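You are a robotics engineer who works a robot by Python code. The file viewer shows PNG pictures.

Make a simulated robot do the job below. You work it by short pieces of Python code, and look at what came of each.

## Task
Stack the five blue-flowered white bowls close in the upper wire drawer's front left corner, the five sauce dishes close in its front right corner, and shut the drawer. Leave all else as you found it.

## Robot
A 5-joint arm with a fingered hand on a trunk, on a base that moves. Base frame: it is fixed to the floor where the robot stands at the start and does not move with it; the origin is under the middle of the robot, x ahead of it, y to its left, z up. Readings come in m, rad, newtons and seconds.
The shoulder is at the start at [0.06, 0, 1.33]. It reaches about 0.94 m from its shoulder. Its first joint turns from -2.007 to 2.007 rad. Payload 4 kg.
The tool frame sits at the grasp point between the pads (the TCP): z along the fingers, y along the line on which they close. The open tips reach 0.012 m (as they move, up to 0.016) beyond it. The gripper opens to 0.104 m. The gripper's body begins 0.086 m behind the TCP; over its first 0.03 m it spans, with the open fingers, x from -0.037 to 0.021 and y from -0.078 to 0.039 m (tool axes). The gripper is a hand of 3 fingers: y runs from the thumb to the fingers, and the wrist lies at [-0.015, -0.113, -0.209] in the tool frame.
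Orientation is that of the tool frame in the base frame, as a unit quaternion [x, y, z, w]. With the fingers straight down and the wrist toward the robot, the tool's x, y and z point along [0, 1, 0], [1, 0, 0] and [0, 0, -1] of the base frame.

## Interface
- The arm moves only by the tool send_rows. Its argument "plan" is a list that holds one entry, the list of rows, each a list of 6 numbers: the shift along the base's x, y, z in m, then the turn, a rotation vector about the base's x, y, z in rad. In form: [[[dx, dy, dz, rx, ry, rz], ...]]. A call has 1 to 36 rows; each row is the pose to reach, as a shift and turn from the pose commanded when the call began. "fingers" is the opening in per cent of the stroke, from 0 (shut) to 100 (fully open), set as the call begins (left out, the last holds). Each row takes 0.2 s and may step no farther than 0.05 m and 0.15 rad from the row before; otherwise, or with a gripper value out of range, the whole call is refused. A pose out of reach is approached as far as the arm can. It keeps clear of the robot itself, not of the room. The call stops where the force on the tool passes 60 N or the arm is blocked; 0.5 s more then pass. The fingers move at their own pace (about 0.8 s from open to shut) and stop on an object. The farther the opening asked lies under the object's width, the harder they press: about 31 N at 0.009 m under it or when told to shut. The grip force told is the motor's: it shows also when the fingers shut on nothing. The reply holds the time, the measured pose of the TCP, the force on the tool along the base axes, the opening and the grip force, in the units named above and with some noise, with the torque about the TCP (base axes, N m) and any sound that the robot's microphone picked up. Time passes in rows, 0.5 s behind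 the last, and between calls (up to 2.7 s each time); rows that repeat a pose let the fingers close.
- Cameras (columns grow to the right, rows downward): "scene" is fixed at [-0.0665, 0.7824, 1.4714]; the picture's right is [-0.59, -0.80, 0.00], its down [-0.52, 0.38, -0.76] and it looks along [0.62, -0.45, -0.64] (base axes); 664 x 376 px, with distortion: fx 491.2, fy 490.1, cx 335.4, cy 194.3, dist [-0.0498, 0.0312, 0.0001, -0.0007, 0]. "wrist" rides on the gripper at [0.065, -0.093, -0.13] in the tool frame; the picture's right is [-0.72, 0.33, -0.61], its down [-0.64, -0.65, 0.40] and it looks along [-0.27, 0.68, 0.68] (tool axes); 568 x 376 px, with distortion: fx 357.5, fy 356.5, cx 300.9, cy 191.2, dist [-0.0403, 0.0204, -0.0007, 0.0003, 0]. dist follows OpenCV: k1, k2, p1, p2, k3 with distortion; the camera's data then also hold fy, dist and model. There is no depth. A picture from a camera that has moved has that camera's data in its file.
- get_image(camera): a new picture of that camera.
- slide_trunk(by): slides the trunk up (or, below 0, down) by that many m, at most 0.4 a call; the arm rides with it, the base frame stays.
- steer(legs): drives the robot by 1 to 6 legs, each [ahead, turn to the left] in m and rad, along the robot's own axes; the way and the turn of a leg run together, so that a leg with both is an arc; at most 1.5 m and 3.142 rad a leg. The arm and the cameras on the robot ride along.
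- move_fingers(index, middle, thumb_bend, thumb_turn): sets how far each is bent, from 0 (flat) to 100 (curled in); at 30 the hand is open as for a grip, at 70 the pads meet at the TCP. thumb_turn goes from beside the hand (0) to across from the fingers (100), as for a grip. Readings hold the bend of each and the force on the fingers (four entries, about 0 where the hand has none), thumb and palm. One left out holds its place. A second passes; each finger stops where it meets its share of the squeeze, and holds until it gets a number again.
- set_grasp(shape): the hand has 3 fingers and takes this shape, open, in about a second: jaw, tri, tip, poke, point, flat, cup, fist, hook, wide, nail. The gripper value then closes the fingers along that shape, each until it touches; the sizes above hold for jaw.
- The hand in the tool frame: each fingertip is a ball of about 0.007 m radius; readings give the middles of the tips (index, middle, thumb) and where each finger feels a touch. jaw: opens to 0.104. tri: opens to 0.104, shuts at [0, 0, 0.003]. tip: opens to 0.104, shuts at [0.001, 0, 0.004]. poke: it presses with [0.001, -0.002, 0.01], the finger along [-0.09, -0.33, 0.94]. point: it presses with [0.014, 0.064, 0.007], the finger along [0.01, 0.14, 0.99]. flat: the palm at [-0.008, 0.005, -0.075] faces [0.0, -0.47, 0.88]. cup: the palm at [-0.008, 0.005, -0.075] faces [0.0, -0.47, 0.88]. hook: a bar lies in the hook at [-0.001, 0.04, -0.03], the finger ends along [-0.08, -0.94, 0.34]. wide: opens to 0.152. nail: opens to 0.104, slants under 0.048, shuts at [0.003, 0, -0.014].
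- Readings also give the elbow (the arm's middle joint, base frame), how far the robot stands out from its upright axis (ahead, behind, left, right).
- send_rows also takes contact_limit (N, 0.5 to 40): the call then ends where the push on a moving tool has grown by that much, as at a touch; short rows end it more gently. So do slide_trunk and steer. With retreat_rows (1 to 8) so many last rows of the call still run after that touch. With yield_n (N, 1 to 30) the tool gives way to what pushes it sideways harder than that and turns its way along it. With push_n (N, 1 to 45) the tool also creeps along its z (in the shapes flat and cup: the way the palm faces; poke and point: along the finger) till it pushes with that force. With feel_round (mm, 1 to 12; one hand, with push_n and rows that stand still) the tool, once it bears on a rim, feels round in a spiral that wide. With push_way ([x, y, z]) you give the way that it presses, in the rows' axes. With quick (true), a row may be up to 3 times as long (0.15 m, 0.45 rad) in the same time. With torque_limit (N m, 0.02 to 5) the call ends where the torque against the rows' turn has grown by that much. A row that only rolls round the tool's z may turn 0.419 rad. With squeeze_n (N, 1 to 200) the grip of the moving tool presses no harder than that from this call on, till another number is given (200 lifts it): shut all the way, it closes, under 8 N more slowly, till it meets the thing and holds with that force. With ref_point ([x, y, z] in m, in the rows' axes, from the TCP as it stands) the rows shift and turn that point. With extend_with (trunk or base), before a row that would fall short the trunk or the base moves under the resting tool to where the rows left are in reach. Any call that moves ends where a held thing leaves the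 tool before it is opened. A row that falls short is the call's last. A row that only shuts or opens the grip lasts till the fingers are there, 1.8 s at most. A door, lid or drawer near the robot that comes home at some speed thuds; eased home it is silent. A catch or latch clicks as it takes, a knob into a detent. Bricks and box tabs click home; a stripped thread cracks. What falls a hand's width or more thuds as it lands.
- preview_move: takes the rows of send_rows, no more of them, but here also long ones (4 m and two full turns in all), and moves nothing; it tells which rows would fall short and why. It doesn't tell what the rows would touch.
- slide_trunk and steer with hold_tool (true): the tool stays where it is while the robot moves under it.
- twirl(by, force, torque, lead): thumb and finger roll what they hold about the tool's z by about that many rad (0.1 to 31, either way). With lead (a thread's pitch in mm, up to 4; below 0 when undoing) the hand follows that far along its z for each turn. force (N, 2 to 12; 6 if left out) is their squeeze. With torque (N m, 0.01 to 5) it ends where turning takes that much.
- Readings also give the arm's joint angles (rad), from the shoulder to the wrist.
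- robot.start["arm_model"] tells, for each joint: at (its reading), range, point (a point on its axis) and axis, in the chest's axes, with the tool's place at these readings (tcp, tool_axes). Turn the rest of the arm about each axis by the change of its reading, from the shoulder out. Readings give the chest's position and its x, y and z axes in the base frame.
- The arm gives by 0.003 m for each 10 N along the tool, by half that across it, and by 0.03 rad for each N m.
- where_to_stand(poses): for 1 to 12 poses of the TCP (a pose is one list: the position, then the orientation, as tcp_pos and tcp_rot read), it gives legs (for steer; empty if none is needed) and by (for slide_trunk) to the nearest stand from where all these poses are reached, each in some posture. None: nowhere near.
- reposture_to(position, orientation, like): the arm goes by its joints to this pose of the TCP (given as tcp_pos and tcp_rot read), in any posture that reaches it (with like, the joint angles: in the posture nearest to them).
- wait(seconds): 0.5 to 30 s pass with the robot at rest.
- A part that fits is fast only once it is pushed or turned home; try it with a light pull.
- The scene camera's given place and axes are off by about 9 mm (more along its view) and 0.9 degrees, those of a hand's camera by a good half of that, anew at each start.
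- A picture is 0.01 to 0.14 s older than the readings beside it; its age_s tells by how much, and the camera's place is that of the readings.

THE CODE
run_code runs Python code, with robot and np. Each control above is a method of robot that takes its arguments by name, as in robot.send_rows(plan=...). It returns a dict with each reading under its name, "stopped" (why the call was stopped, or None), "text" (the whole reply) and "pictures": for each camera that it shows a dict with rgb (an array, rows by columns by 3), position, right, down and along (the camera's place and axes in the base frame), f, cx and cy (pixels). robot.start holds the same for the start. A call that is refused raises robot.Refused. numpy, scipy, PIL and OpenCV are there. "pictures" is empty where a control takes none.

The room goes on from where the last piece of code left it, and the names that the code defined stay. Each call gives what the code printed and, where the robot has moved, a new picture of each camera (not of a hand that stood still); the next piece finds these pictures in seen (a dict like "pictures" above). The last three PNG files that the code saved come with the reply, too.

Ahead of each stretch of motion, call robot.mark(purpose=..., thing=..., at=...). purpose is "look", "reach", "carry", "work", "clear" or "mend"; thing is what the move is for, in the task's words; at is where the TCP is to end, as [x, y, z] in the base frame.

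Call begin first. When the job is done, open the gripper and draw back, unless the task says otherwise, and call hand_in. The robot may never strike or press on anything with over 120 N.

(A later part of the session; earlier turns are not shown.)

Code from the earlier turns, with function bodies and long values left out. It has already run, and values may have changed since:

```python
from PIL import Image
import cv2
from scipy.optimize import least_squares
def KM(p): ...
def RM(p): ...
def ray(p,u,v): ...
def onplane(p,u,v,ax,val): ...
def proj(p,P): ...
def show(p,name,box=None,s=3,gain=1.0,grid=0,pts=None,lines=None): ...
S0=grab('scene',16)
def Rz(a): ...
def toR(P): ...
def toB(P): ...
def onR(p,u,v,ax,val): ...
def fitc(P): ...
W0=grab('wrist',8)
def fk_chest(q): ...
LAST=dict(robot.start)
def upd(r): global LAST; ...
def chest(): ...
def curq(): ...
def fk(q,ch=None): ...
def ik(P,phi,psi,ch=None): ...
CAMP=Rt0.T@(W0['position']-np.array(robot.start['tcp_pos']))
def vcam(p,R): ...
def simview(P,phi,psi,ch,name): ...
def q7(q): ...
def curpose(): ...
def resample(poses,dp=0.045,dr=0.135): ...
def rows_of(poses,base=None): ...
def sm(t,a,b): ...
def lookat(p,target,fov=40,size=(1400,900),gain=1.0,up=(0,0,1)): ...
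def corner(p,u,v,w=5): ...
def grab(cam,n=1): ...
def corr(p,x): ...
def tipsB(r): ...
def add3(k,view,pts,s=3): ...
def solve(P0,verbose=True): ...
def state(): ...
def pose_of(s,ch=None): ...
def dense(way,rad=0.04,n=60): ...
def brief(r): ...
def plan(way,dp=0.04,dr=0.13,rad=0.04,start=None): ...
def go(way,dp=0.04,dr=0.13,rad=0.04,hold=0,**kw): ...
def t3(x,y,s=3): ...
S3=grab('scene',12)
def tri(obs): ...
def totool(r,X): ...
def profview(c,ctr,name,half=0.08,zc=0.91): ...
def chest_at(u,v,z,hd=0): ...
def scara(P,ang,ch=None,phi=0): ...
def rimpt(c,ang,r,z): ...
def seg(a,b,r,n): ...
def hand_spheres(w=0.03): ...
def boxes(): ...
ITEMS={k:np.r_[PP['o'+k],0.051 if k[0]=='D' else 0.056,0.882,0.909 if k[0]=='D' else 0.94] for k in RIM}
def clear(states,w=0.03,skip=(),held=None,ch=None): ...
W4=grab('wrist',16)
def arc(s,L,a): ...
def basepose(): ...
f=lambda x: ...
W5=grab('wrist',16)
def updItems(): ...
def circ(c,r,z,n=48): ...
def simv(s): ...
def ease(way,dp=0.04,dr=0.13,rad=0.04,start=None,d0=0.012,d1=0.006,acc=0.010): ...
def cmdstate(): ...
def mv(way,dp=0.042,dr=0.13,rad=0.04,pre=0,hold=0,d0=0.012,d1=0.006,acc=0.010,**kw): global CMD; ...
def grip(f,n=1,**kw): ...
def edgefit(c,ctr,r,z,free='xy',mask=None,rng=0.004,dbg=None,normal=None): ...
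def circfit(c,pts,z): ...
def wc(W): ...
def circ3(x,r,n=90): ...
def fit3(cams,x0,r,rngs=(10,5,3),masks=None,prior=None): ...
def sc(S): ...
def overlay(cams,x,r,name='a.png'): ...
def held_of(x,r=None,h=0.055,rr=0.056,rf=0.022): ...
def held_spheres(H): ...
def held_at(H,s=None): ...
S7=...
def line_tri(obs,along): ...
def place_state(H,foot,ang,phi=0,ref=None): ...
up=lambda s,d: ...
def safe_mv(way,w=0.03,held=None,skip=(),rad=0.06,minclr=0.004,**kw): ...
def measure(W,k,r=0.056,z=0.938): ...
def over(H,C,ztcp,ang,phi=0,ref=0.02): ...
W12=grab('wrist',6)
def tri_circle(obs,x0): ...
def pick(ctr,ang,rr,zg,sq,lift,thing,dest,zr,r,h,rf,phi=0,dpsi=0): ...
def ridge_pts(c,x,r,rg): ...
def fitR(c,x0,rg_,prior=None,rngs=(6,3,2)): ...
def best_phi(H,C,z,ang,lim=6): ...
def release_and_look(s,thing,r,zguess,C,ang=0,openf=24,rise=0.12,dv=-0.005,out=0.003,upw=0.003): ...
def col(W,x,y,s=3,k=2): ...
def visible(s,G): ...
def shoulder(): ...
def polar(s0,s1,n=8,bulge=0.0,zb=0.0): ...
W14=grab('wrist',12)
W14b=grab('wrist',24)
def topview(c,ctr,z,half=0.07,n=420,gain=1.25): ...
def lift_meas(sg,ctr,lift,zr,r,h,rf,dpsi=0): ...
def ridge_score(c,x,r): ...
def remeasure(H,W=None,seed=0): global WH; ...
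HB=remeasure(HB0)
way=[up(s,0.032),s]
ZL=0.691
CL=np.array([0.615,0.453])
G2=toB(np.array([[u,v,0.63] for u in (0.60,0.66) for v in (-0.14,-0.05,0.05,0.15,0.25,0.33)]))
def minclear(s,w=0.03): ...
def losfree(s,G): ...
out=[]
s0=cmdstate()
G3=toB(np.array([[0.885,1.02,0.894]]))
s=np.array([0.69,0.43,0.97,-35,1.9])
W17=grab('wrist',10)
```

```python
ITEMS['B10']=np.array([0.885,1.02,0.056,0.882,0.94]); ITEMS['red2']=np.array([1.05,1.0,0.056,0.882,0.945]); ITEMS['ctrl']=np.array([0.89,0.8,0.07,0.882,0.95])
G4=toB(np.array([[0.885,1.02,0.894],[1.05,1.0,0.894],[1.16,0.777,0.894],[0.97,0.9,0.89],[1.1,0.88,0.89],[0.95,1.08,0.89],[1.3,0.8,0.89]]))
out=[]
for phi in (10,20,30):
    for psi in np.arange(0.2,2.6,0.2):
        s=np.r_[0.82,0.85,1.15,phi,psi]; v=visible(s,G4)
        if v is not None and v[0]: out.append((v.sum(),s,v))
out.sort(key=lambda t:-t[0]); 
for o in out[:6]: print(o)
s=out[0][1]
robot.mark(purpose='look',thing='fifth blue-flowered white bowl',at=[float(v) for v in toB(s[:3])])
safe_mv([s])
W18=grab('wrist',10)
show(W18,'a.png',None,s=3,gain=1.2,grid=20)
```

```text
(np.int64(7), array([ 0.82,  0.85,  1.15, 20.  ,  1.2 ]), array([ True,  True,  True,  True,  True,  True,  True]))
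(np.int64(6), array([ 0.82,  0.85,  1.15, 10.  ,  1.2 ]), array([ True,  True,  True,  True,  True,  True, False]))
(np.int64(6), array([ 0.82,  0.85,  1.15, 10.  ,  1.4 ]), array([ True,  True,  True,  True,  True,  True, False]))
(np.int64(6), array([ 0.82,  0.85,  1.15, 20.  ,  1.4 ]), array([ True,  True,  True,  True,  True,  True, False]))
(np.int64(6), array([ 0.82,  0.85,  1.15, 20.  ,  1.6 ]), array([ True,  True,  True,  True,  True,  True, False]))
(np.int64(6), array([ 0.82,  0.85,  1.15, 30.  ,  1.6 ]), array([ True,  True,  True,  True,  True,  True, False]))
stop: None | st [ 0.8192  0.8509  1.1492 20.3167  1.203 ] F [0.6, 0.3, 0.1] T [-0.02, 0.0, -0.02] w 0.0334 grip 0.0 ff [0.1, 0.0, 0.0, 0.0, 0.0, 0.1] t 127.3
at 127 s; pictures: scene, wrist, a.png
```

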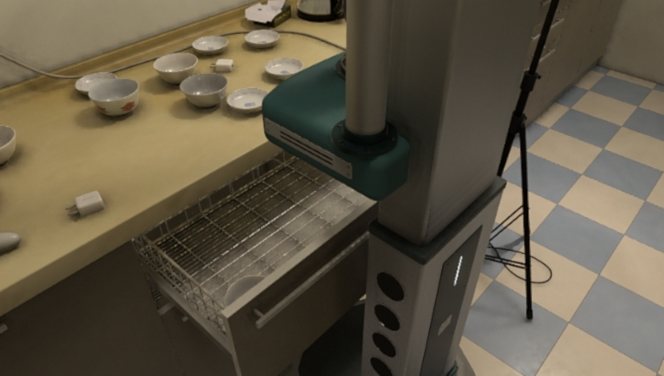

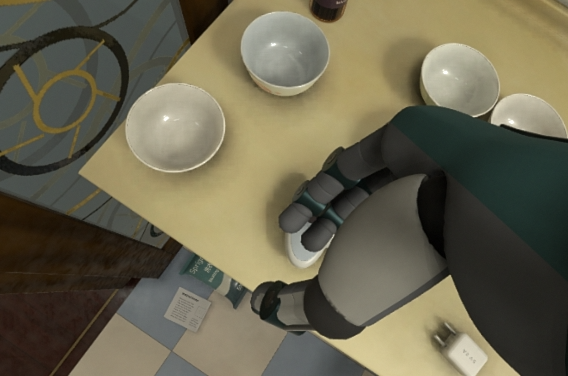

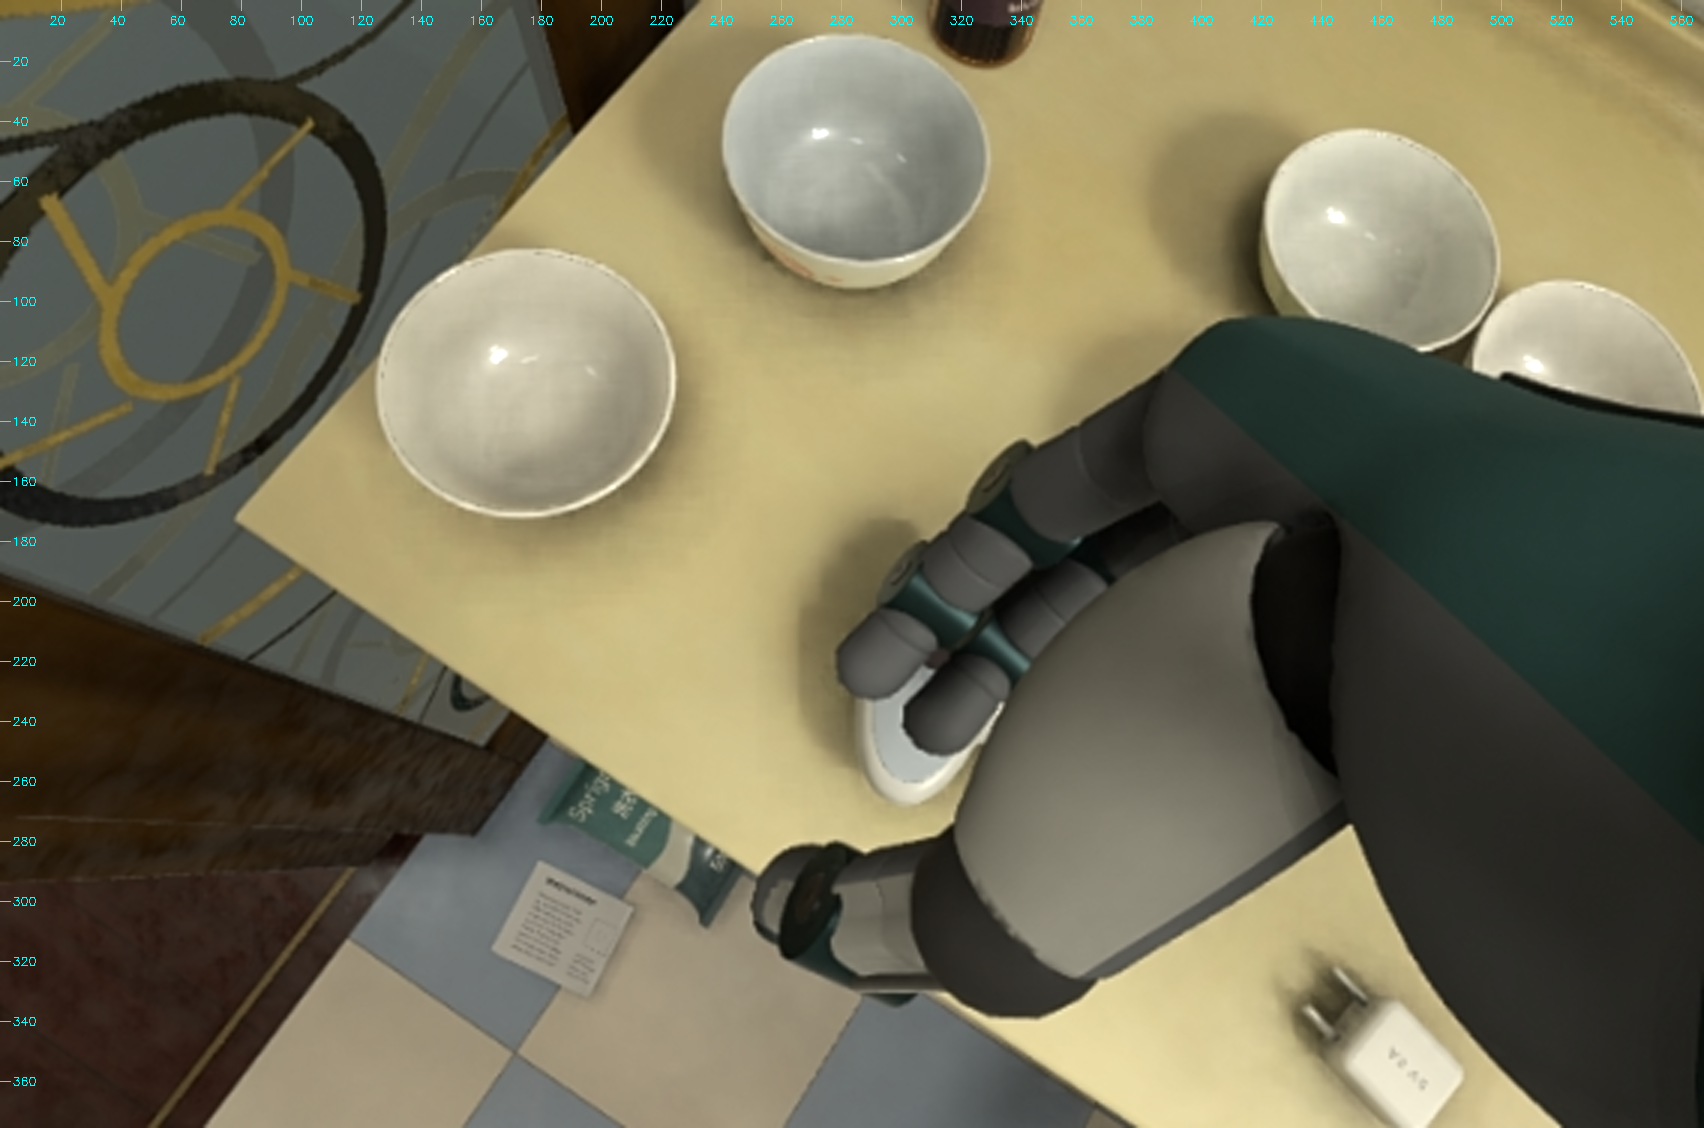

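```python
def losfree2(s,G):
    p,R,q,ok,_=pose_of(s); o=p+R@CAMP; T=np.linspace(0,1,120)[:,None,None]; X=o+(G[None]-o)*T; XR=toR(X); c,A=chest(); Xc=(X-c)@A
    ins=lambda X,lo,hi: np.all((X>lo)&(X<hi),-1)
    return ~(ins(XR,*boxes()['counter'])|ins(Xc,[-0.1,-0.2,-0.18],[0.13,0.2,-0.07])|ins(Xc,[-0.25,-0.16,-1.2],[-0.03,0.16,0.5])).any(0)
G5=toB(np.array([[u,v,0.85] for u in (-0.6,-1.0,-1.5) for v in np.arange(-2.4,1.2,0.3)]))
out=[]
for P in ([0.55,0.75,1.15],[0.4,0.75,1.2],[0.65,0.6,1.1],[0.35,0.72,1.3],[0.7,0.55,1.2],[0.55,0.6,1.1]):
  for phi in list(range(-70,-20,10))+list(range(60,121,10)):
    for psi in np.arange(-3.0,3.01,0.3):
        s=np.r_[P,phi,psi]; v=visible(s,G5)
        if v is not None and v.sum()>4:
            v=v&losfree2(s,G5); out.append((v.sum(),s,v))
out.sort(key=lambda t:-t[0])
for n,s,v in out[:8]: print(n,s,[''.join('#' if b else '.' for b in r) for r in v.reshape(3,-1)])
d=toR(ray(W0,498,355)); print(d,[onR(W0,498,355,2,z) for z in (0.0,0.2,0.4)])
```

```text
5 [  0.7    0.55   1.2  -40.     2.7 ] ['###.....#...', '#...........', '............']
3 [  0.65   0.6    1.1  -50.    -2.4 ] ['........#...', '.......#....', '......#.....']
3 [  0.7    0.55   1.2  -40.     3.  ] ['.##.........', '#...........', '............']
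3 [  0.7    0.55   1.2  -30.     2.7 ] ['###.........', '............', '............']
1 [  0.55   0.6    1.1  -50.    -2.4 ] ['.......#....', '............', '............']
0 [  0.65   0.6    1.1  -50.    -3.  ] ['............', '............', '............']
0 [  0.65   0.6    1.1  -50.    -2.7 ] ['............', '............', '............']
0 [  0.65   0.6    1.1  -50.     2.1 ] ['............', '............', '............']
[-0.6885  0.4191 -0.5918] [array([-0.9957,  0.9097,  0.    ]), array([-0.7631,  0.7681,  0.2   ]), array([-0.5304,  0.6264,  0.4   ])]
at 127 s; pictures: none, as the robot has not moved
```

```python
G5=toB(np.array([[u,v,z] for u,z in ((-0.5,0.85),(-0.9,0.85),(-0.6,0.4)) for v in np.arange(-2.4,1.2,0.3)]))
def st_of(q):
    p,R,pts=fk(q); return np.r_[toR(p),np.degrees(np.pi-q[1:4].sum()),q[4]]
rs=np.random.RandomState(0); out=[]
for i in range(14000):
    q=np.array([rs.uniform(-1.93,1.93),rs.uniform(0,1.9),rs.uniform(0.3,2.2),rs.uniform(-1.9,1.95),rs.uniform(-3,3)])
    s=st_of(q)
    if s[2]<1.03 or s[2]>1.5 or s[1]>0.95 or s[1]<-0.3: continue
    try: v=visible(s,G5)
    except Exception: continue
    if v is not None and v.sum()>5:
        v=v&losfree2(s,G5); out.append((v.sum(),s,v,q))
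out.sort(key=lambda t:-t[0])
for side in (1,-1):
    for n,s,v,q in [o for o in out if side*(o[1][1]-0.18)>0][:10]: print(n,s,[''.join('#' if b else '.' for b in r) for r in v.reshape(3,-1)],minclear(s))
```

```text
11 [  0.7897   0.4029   1.1599 -39.8187   2.1822] ['####........', '###.........', '###......#..'] 0.05
10 [  0.7167   0.2687   1.1214 -89.3717   1.1558] ['.#####......', '#####.......', '............'] 0.05
10 [  0.7644   0.3145   1.0598 -80.935   -1.4696] ['###.........', '............', '#####....##.'] 0.05
10 [  0.64     0.3443   1.0376 -97.8074  -2.7298] ['####........', '##..........', '####........'] -0.0132
9 [  0.7418   0.2421   1.2148 -51.3406   1.3163] ['..##........', '.#..........', '#####......#'] 0.05
9 [  0.7229   0.3346   1.2049 -55.3115  -1.8001] ['...##.......', '.###........', '###.......#.'] 0.05
9 [  0.6702   0.3053   1.038  -98.9163   0.884 ] ['#####.......', '###.........', '#...........'] 0.0462
8 [  0.6986   0.2394   1.0496 -79.0972  -1.4611] ['.#..........', '#...........', '.#####....#.'] 0.05
7 [  0.7534   0.298    1.2549 -56.3365  -0.995 ] ['...###......', '...#........', '.###........'] 0.05
7 [  0.6069   0.3393   1.0362 -73.5219   1.601 ] ['###.........', '#...........', '###.........'] -0.0073
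6 [  0.8467  -0.027    1.2607 -33.7462   1.6482] ['.......##...', '.......##...', '.......##...'] 0.05
6 [  0.7284   0.1736   1.0548 -76.3376   1.3169] ['......##...#', '.....##.....', '...........#'] 0.05
4 [  0.6869   0.1393   1.0341 -79.9972  -0.265 ] ['.......#...#', '............', '......#....#'] 0.05
4 [  0.8819   0.0654   1.1786 -51.7251   1.9189] ['........#...', '.......##...', '........#...'] 0.05
3 [  0.8561   0.123    1.0518 -58.188    0.6402] ['...........#', '......#.....', '...........#'] 0.05
3 [  0.8456   0.0293   1.0335 -67.5238  -2.5311] ['........#...', '........#...', '........#...'] 0.05
2 [  0.8867   0.0438   1.037  -60.4066  -0.8169] ['............', '............', '.......#...#'] 0.05
2 [  0.6935   0.1656   1.1089 -72.915   -0.1541] ['............', '............', '.....#.....#'] 0.05
2 [  0.8078   0.1539   1.0876 -57.1446   2.4185] ['............', '............', '.......#...#'] 0.05
2 [  0.871   -0.115    1.1522 -38.1741   2.2217] ['.........#..', '............', '.........#..'] 0.05
at 127 s; pictures: none, as the robot has not moved
```

```python
c=wc(W14b); E=[(380+(x+.5)/9-.5,(y+.5)/9-.5) for x,y in [(413,915),(425,898),(460,888),(505,895),(570,930),(630,968)]]
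P=np.array([onR(c,u,v,2,0.938) for u,v in E]); print(P)
f=least_squares(lambda x:np.hypot(P[:,0]-x[0],P[:,1]-x[1])-0.056,[0.9,-1.02]); print(f.x,f.fun)
show(W14b,'a.png',(405,80,485,140),s=16,gain=1.1,pts=proj(c,circ(f.x,0.056,0.938)))
print(proj(sc(S0),toB([[*f.x,0.882],[f.x[0]-0.02,f.x[1]+0.03,0.882]])))
show(S0,'b.png',(440,0,560,40),s=12,gain=1.1)
```

```text
[[ 0.9581 -1.0348  0.938 ]
 [ 0.9599 -1.0517  0.938 ]
 [ 0.9556 -1.0758  0.938 ]
 [ 0.9451 -1.0939  0.938 ]
 [ 0.924  -1.1026  0.938 ]
 [ 0.9032 -1.1066  0.938 ]]
[ 0.905  -1.0514] [-0.0003 -0.0011  0.0002  0.0025 -0.0014 -0.0007]
[[500.7228 -10.8692]
 [501.7944  -7.8521]]
at 127 s; pictures: a.png, b.png
```

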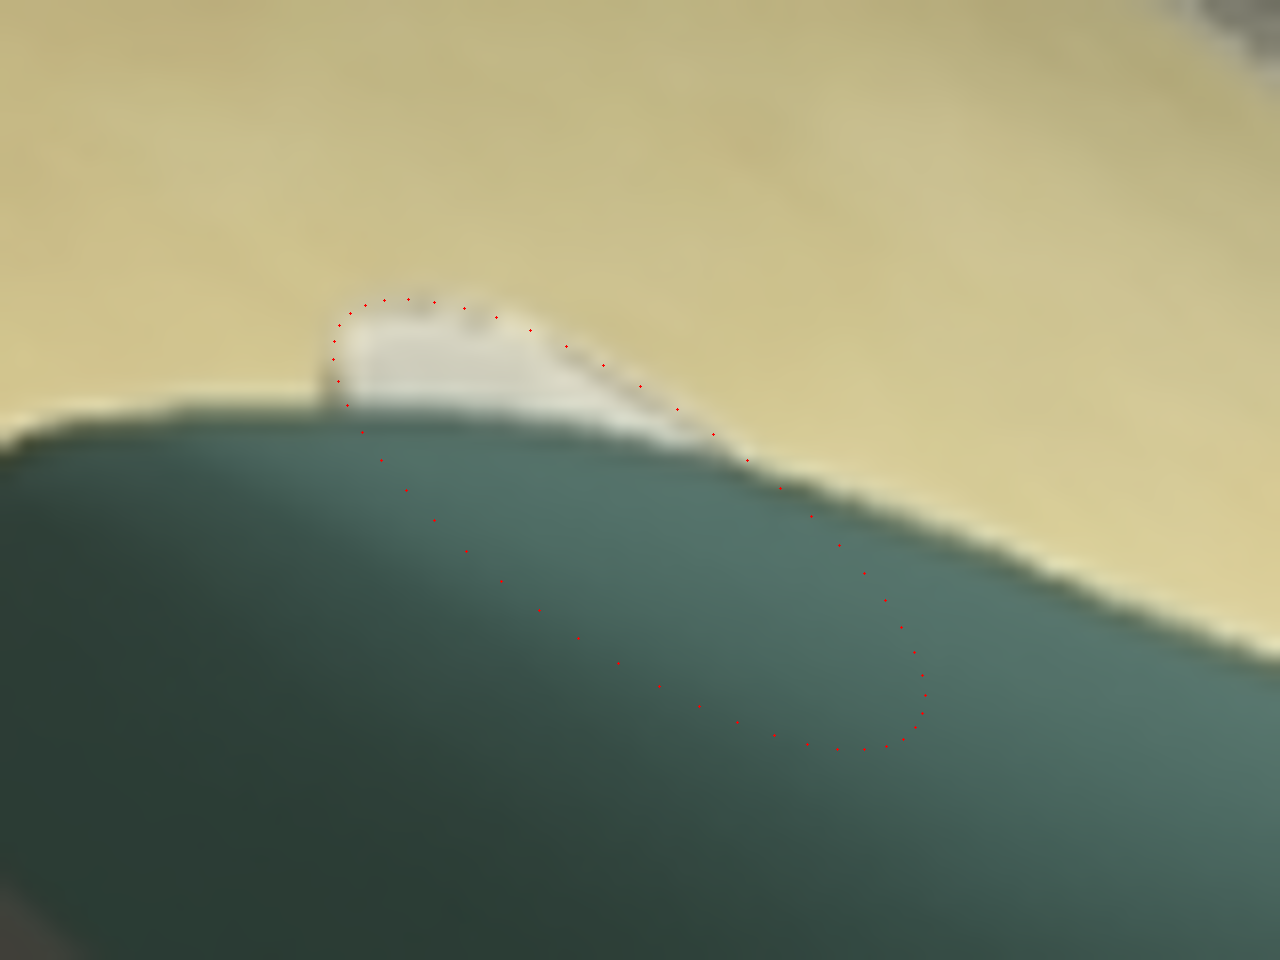

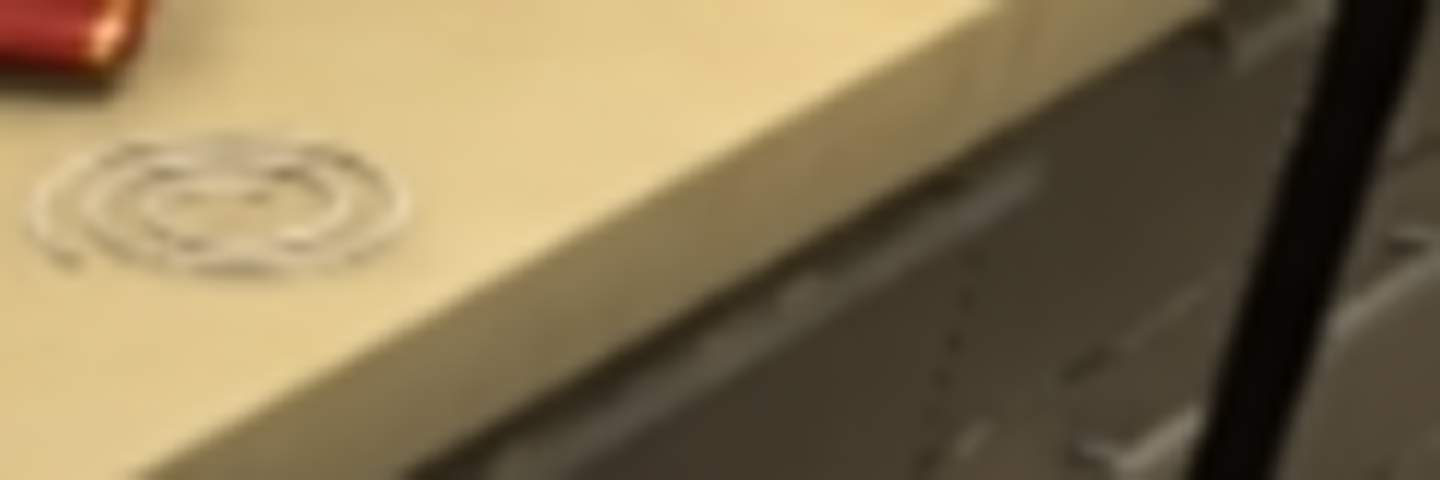

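```python
print('far bowl',W14b['f32'][102:105,429:437].reshape(-1,3).mean(0), col(W14b,432,103,s=1,k=1),'B6',col(W14b,200,900),col(W14b,300,960))
CS=sc(S0)
F1=onR(CS,529.5,318,2,0.0);F2=onR(CS,412,235,2,0.0); m=(F1+F2)/2; d=F2-F1; n=np.array([d[1],-d[0],0])/np.linalg.norm(d); Cc=m+n*np.linalg.norm(d)*0.2887; F3=m+n*np.linalg.norm(d)*0.866
print(F1,F2,F3,Cc,proj(CS,toB(F3)))
L=[proj(CS,toB([[*Cc[:2],z] for z in (0.1,0.6,1.0,1.4)]))]
for u in np.arange(-0.2,0.85,0.2): L.append(proj(CS,toB([[u,v,0] for v in np.arange(-2.7,0.3,0.1)])))
for v in np.arange(-2.0,0.3,0.5): L.append(proj(CS,toB([[u,v,0] for u in np.arange(-0.2,0.85,0.05)])))
show(S3,'a.png',(380,0,664,376),s=3,gain=1.4,lines=L,pts=proj(CS,toB(F3)))
print('cable loop',onR(CS,551,273,2,0),onR(CS,535,283,2,0))
show(S7,'b.png',(460,0,664,376),s=3,gain=1.4)
```

```text
far bowl [186.6684 186.9444 171.625 ] (array([186., 187., 172.], dtype=float32), np.float32(1.003), np.float32(0.921)) B6 (array([186., 183., 166.], dtype=float32), np.float32(0.988), np.float32(0.895)) (array([170., 168., 150.], dtype=float32), np.float32(0.984), np.float32(0.883))
[ 0.2738 -0.4541 -0.    ] [ 0.8396 -0.5185  0.    ] [ 0.501  -0.9763  0.    ] [ 0.5381 -0.6496  0.    ] [[533.9972 216.6097]]
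cable loop [ 0.3053 -0.7109  0.    ] [ 0.3307 -0.6208 -0.    ]
at 127 s; pictures: a.png, b.png
```

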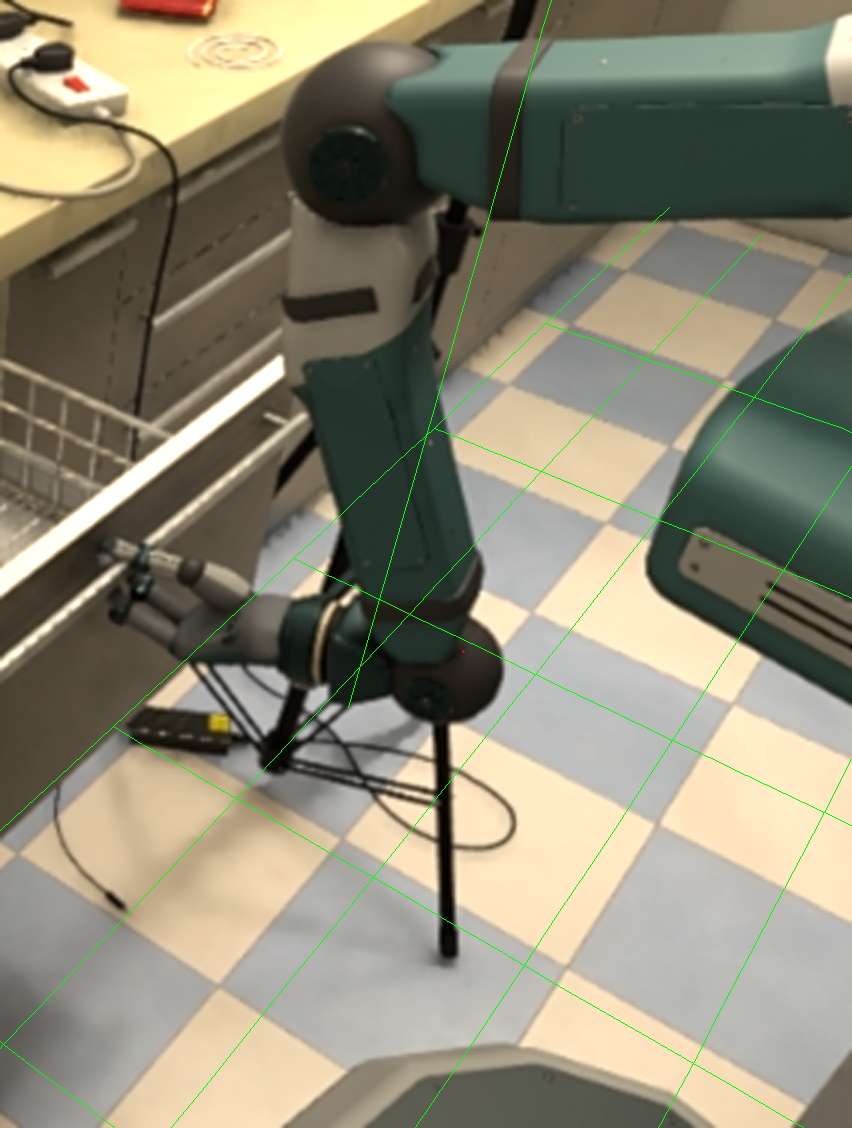

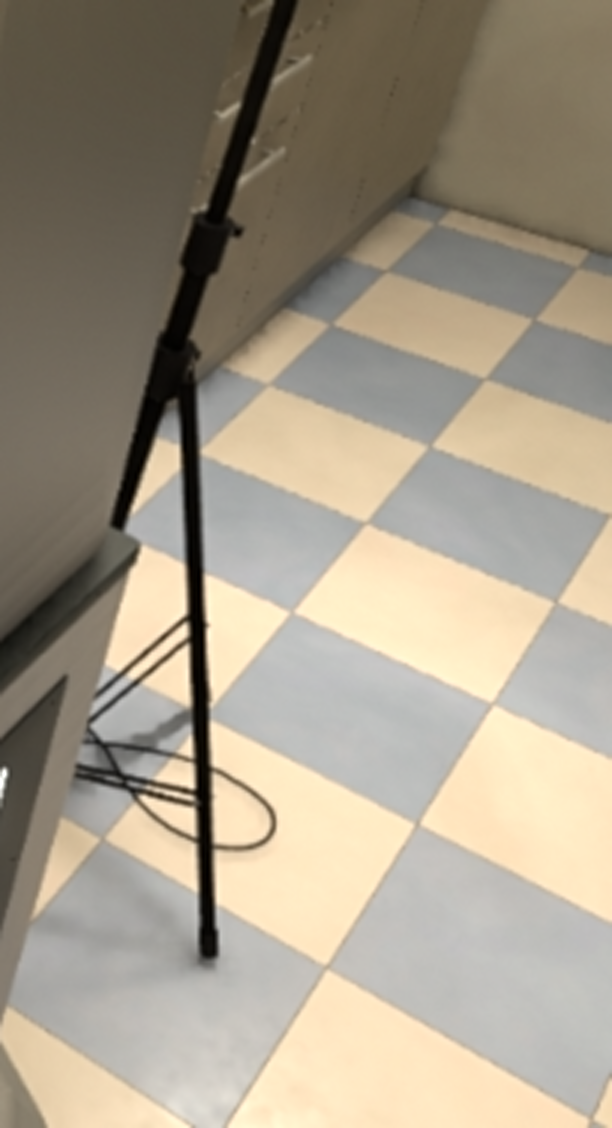

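```python
F3=onR(CS,528.5,235,2,0); print('F3',F3,'centre',(F1+F2+F3)/3)
def floormap(c,gain=1.0,hm=True,ur=(-1.2,0.9),vr=(-1.9,1.2),px=0.004):
    U,V=np.meshgrid(np.arange(ur[1],ur[0],-px),np.arange(vr[1],vr[0],-px),indexing='ij'); P=toB(np.stack([U,V,0*U],-1).reshape(-1,3))
    cc=(P-c['position'])@RM(c); m=proj(c,P).astype(np.float32); H,W=c['rgb'].shape[:2]
    ok=(cc[:,2]>0.05)&(np.hypot(cc[:,0],cc[:,1])<1.2*cc[:,2])&(m[:,0]>=0)&(m[:,0]<W-1)&(m[:,1]>=0)&(m[:,1]<H-1); m[~ok]=-10
    a=cv2.remap(c['f32'],m[:,0].reshape(U.shape),m[:,1].reshape(U.shape),cv2.INTER_LINEAR); a=np.clip(a*gain,0,255).astype(np.uint8)
    for u in np.arange(-1,0.9,0.5): i=int((ur[1]-u)/px); cv2.line(a,(0,i),(a.shape[1],i),(0,255,0),1); cv2.putText(a,'u%.1f'%u,(0,i),0,.4,(0,255,0))
    for v in np.arange(-1.5,1.2,0.5): i=int((vr[1]-v)/px); cv2.line(a,(i,0),(i,a.shape[0]),(0,255,0),1); cv2.putText(a,'v%.1f'%v,(i,12),0,.4,(0,255,0))
    return a
ims=[floormap(wc(W0),1.3),floormap(sc(S7),1.3),floormap(wc(W14),1.3),floormap(wc(W17),1.3)]
Image.fromarray(np.vstack([np.hstack(ims[:2]),np.hstack(ims[2:])])).save('a.png')
```

```text
F3 [ 0.4675 -0.8508  0.    ] centre [ 0.527  -0.6078  0.    ]
at 127 s; pictures: a.png
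```

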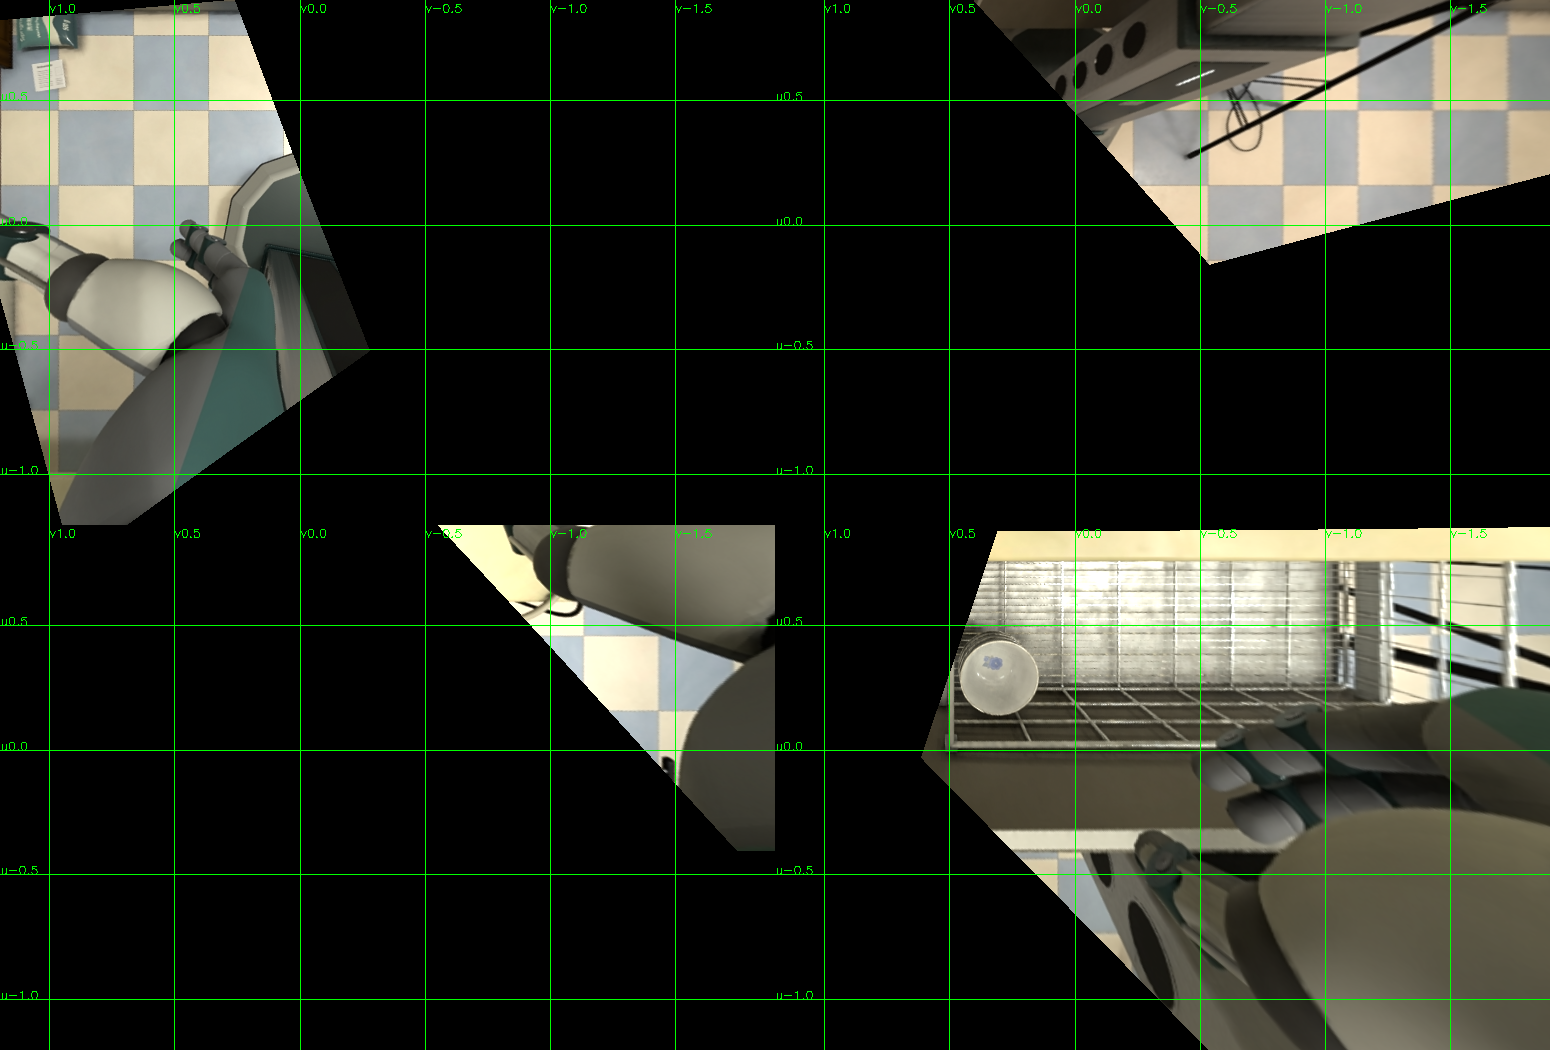

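```python
print('pole',line_tri([(sc(S0),(472,252)),(sc(S0),(516,122)),(sc(S0),(553,2)),(wc(W17),t3(1350,318)),(wc(W17),t3(1700,385)),(wc(W17),t3(1140,297))],2))
B5th=np.array([0.905,-1.051]); STAND=basepose().copy(); print(STAND)
robot.mark(purpose='reach',thing='fifth blue-flowered white bowl',at=[float(v) for v in toB([0.86,-1.08,0.931])])
S=shoulder(); a=np.radians(-8); st=np.r_[S[:2]+0.48*np.array([np.cos(a),np.sin(a)]),1.13,42,0.4]
safe_mv(polar(cmdstate(),st))
legs=[[-0.45,0.0],[-0.2*np.pi/2,float(-np.pi/2-STAND[2])]]
b=basepose()
for L in legs: b=arc(b,*L); print(b)
r=upd(robot.steer(legs=legs)); CMD=None; brief(r); print(basepose())
W19=grab('wrist',6); show(W19,'a.png',None,s=2,gain=1.2); Image.fromarray(floormap(wc(W19),1.3)).save('b.png')
```

```text
pole (array([ 0.5467, -0.537 ]), array([-0.0253,  0.007 ,  0.0201, -0.0088,  0.0139, -0.007 ]))
[ 0.4824  0.1837 -0.008 ]
stop: None | st [ 1.0163  0.1205  1.1305 42.0891  0.403 ] F [0.3, -0.2, -0.3] T [-0.03, 0.03, 0.03] w 0.0334 grip 0.0 ff [0.1, 0.0, 0.0, 0.0, 0.0, 0.0] t 132.4
[ 0.0324  0.1873 -0.008 ]
[-0.167   0.3883 -1.5708]
stop: None | st [-0.2487 -0.1393  1.1316 41.9745  0.408 ] F [0.0, 1.1, 0.0] T [0.0, -0.01, -0.01] w 0.0334 grip 0.0 ff [0.0, 0.0, 0.0, 0.0, 0.1, 0.0] t 139.3
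   > cut short: leg 2
[-0.1716  0.3962 -1.61  ]
at 139 s; pictures: scene, wrist, a.png, b.png
```

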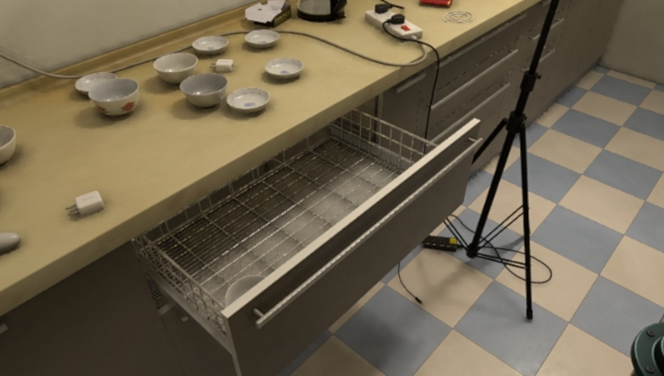

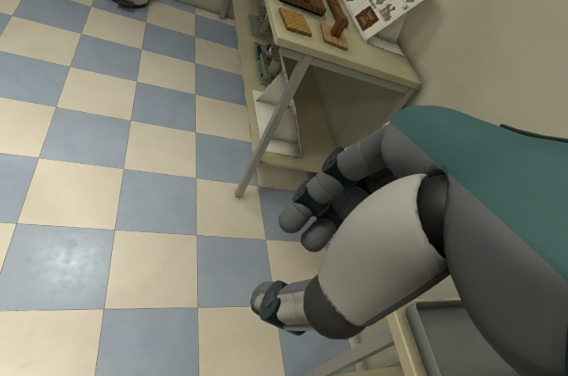

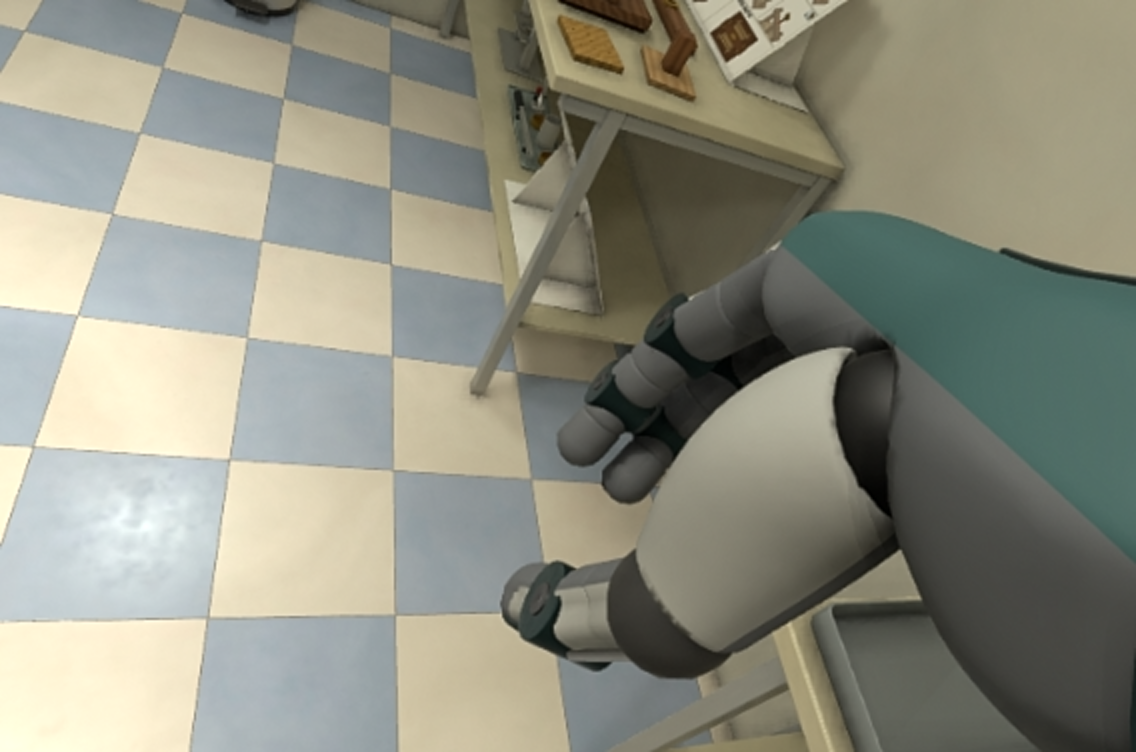

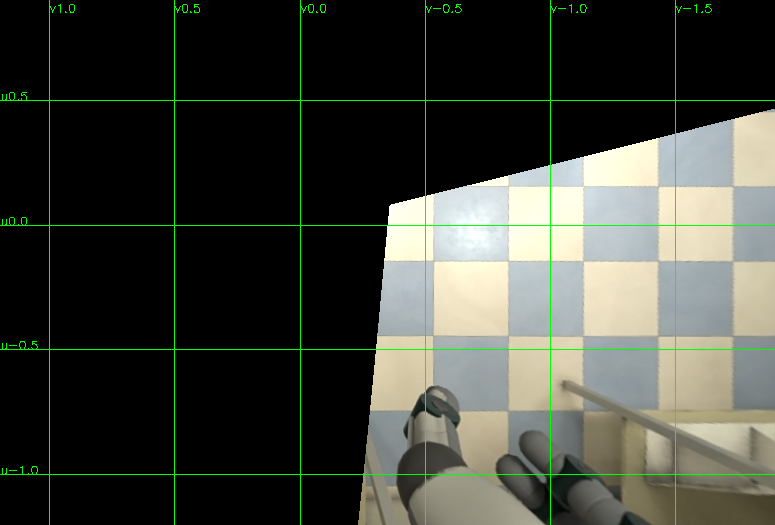

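```python
print(r['text']); print({k:v for k,v in r.items() if k not in('text','pictures') and k not in robot.start})
c=wc(W19)
for z in (0.3,0.5,0.6,0.7,0.8,0.9): print(z,'trolley corner',onR(c,*t3(775,628,2),2,z),'edge',onR(c,*t3(805,750,2),2,z))
print('table leg',onR(c,*t3(478,392,2),2,0),'top corner',onR(c,*t3(548,80,2),0,-0.61))
print('wall',onR(c,*t3(700,690,2),2,0))
show(W19,'a.png',(270,270,500,376),s=7,gain=1.4)
print(col(W0,498,368,s=1,k=1),col(W19,800,690,2,k=1))
```

```text
clock: 139.3
tcp_pos: [-0.2175, -0.1842, 1.1316]
tcp_rot: [0.976, -0.169, 0.129, 0.044]
force: [0.0, 1.1, 0.0]
torque: [0.0, -0.01, -0.01]
width: 0.0334
grip_force: 0.0
shape: jaw
bend: [59.0, 58.0, 56.0, 100.0]
finger forces: [0.0, 0.0, 0.0, 0.0, 0.1, 0.0]
fingertips: [[0.0058, 0.0221, 0.0045], [-0.0113, 0.0225, 0.0039], [-0.0006, -0.0244, 0.0017]]
joint angles: [0.18, 0.093, 0.0, 2.286, 0.0, 0.03, 0.408]
elbow: [-0.2372, 0.2253, 1.5573]
trunk travel left (down, up): [-0.733, 0.257]
robot x, y, heading: [-0.244, 0.3562, -1.418]
stands out: [0.583, 0.286, 0.326, 0.326]
chest position: [-0.2413, 0.3549, 1.2198]
chest axes: [[0.1534, -0.9882, 0.0001], [0.9882, 0.1534, 0.0], [0.0, 0.0001, 1.0]]
cut short: leg 2
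{'cut short': 'leg 2'}
0.3 trolley corner [-1.0221 -0.3801  0.3   ] edge [-1.0045 -0.1859  0.3   ]
0.5 trolley corner [-0.8481 -0.3149  0.5   ] edge [-0.8342 -0.1605  0.5   ]
0.6 trolley corner [-0.7612 -0.2822  0.6   ] edge [-0.749  -0.1478  0.6   ]
0.7 trolley corner [-0.6742 -0.2496  0.7   ] edge [-0.6638 -0.1351  0.7   ]
0.8 trolley corner [-0.5872 -0.217   0.8   ] edge [-0.5786 -0.1224  0.8   ]
0.9 trolley corner [-0.5002 -0.1844  0.9   ] edge [-0.4935 -0.1096  0.9   ]
table leg [-0.6395 -1.0567  0.    ] top corner [-0.61   -1.343   0.6342]
wall [-1.0432 -0.36    0.    ]
(array([99., 93., 67.], dtype=float32), np.float32(0.933), np.float32(0.678)) (array([139., 130.,  99.], dtype=float32), np.float32(0.932), np.float32(0.714))
at 139 s; pictures: a.png
```

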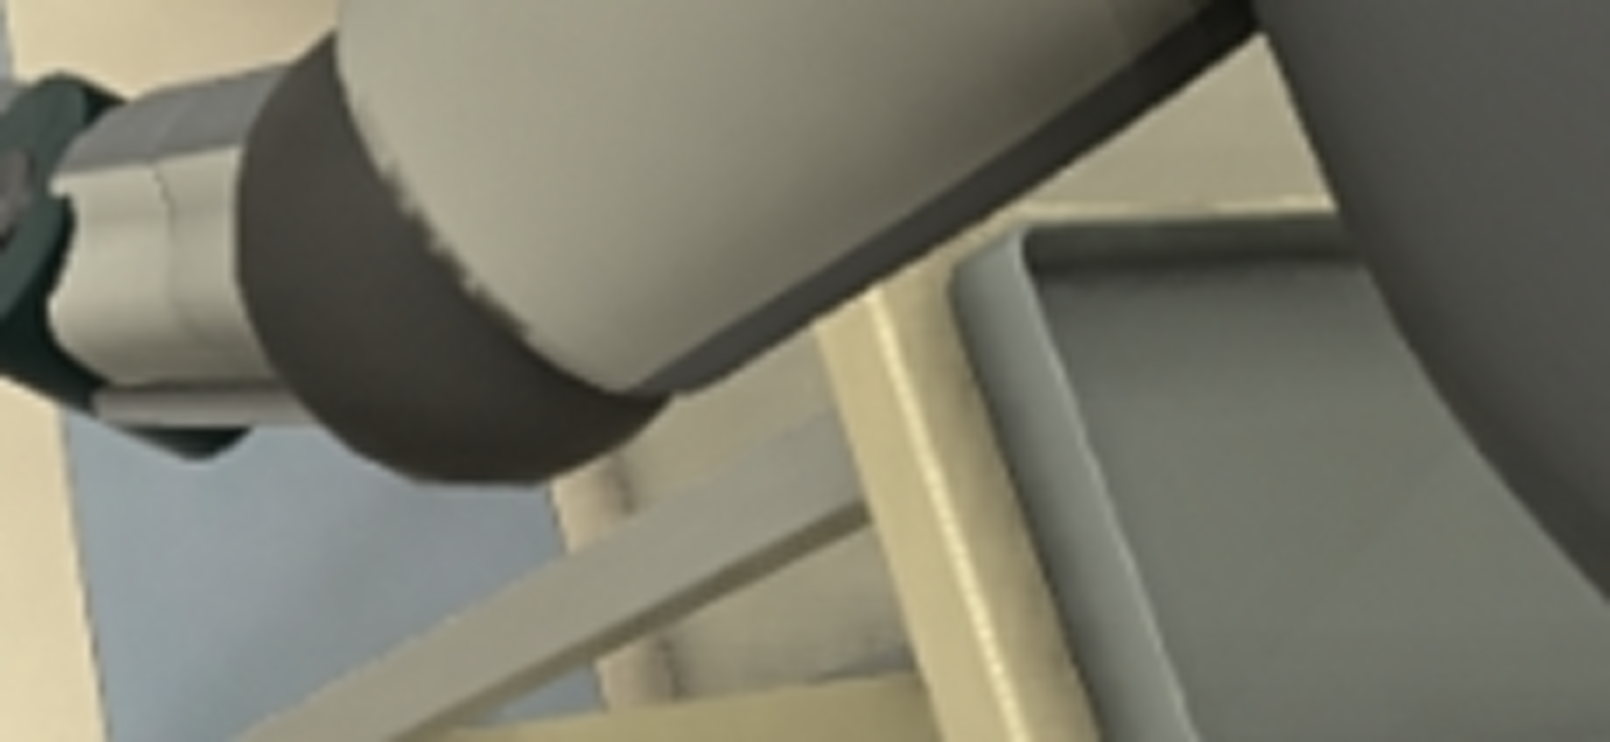

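```python
b=basepose(); L=1.3; a=2*(np.arctan2(-1.3,-0.165-b[0])-b[2]); print(arc(b,L,a))
r=upd(robot.steer(legs=[[L,float(a)]])); brief(r); b=basepose(); print(b)
W20=grab('wrist',4)
if not r['stopped'] and abs(b[0]+0.165)<0.05:
    a=np.radians(-4)-b[2]; print(arc(b,0.39*a,a))
    r=upd(robot.steer(legs=[[float(0.39*a),float(a)]])); brief(r); print(basepose())
    W21=grab('wrist',8); show(W21,'a.png',None,s=3,gain=1.2,grid=20)
Image.fromarray(W20['rgb']).save('b.png')
```

```text
[-0.165  -0.9033 -1.5215]
stop: None | st [-0.1866 -1.484   1.1313 41.9745  0.408 ] F [-0.7, 0.0, -0.6] T [-0.01, 0.0, -0.01] w 0.0334 grip 0.1 ff [0.0, 0.0, 0.0, 0.0, 0.0, 0.0] t 146.1
[-0.1579 -0.9512 -1.519 ]
[ 0.2044 -1.3201 -0.0698]
stop: None | st [ 0.7107 -1.4062  1.1311 42.0318  0.41  ] F [-0.7, -0.7, -0.7] T [0.02, 0.01, -0.02] w 0.0334 grip 0.0 ff [0.1, 0.0, 0.1, 0.0, 0.0, 0.0] t 150.4
   > cut short: leg 1
[ 0.1868 -1.2978 -0.088 ]
at 150 s; pictures: scene, wrist, a.png, b.png
```

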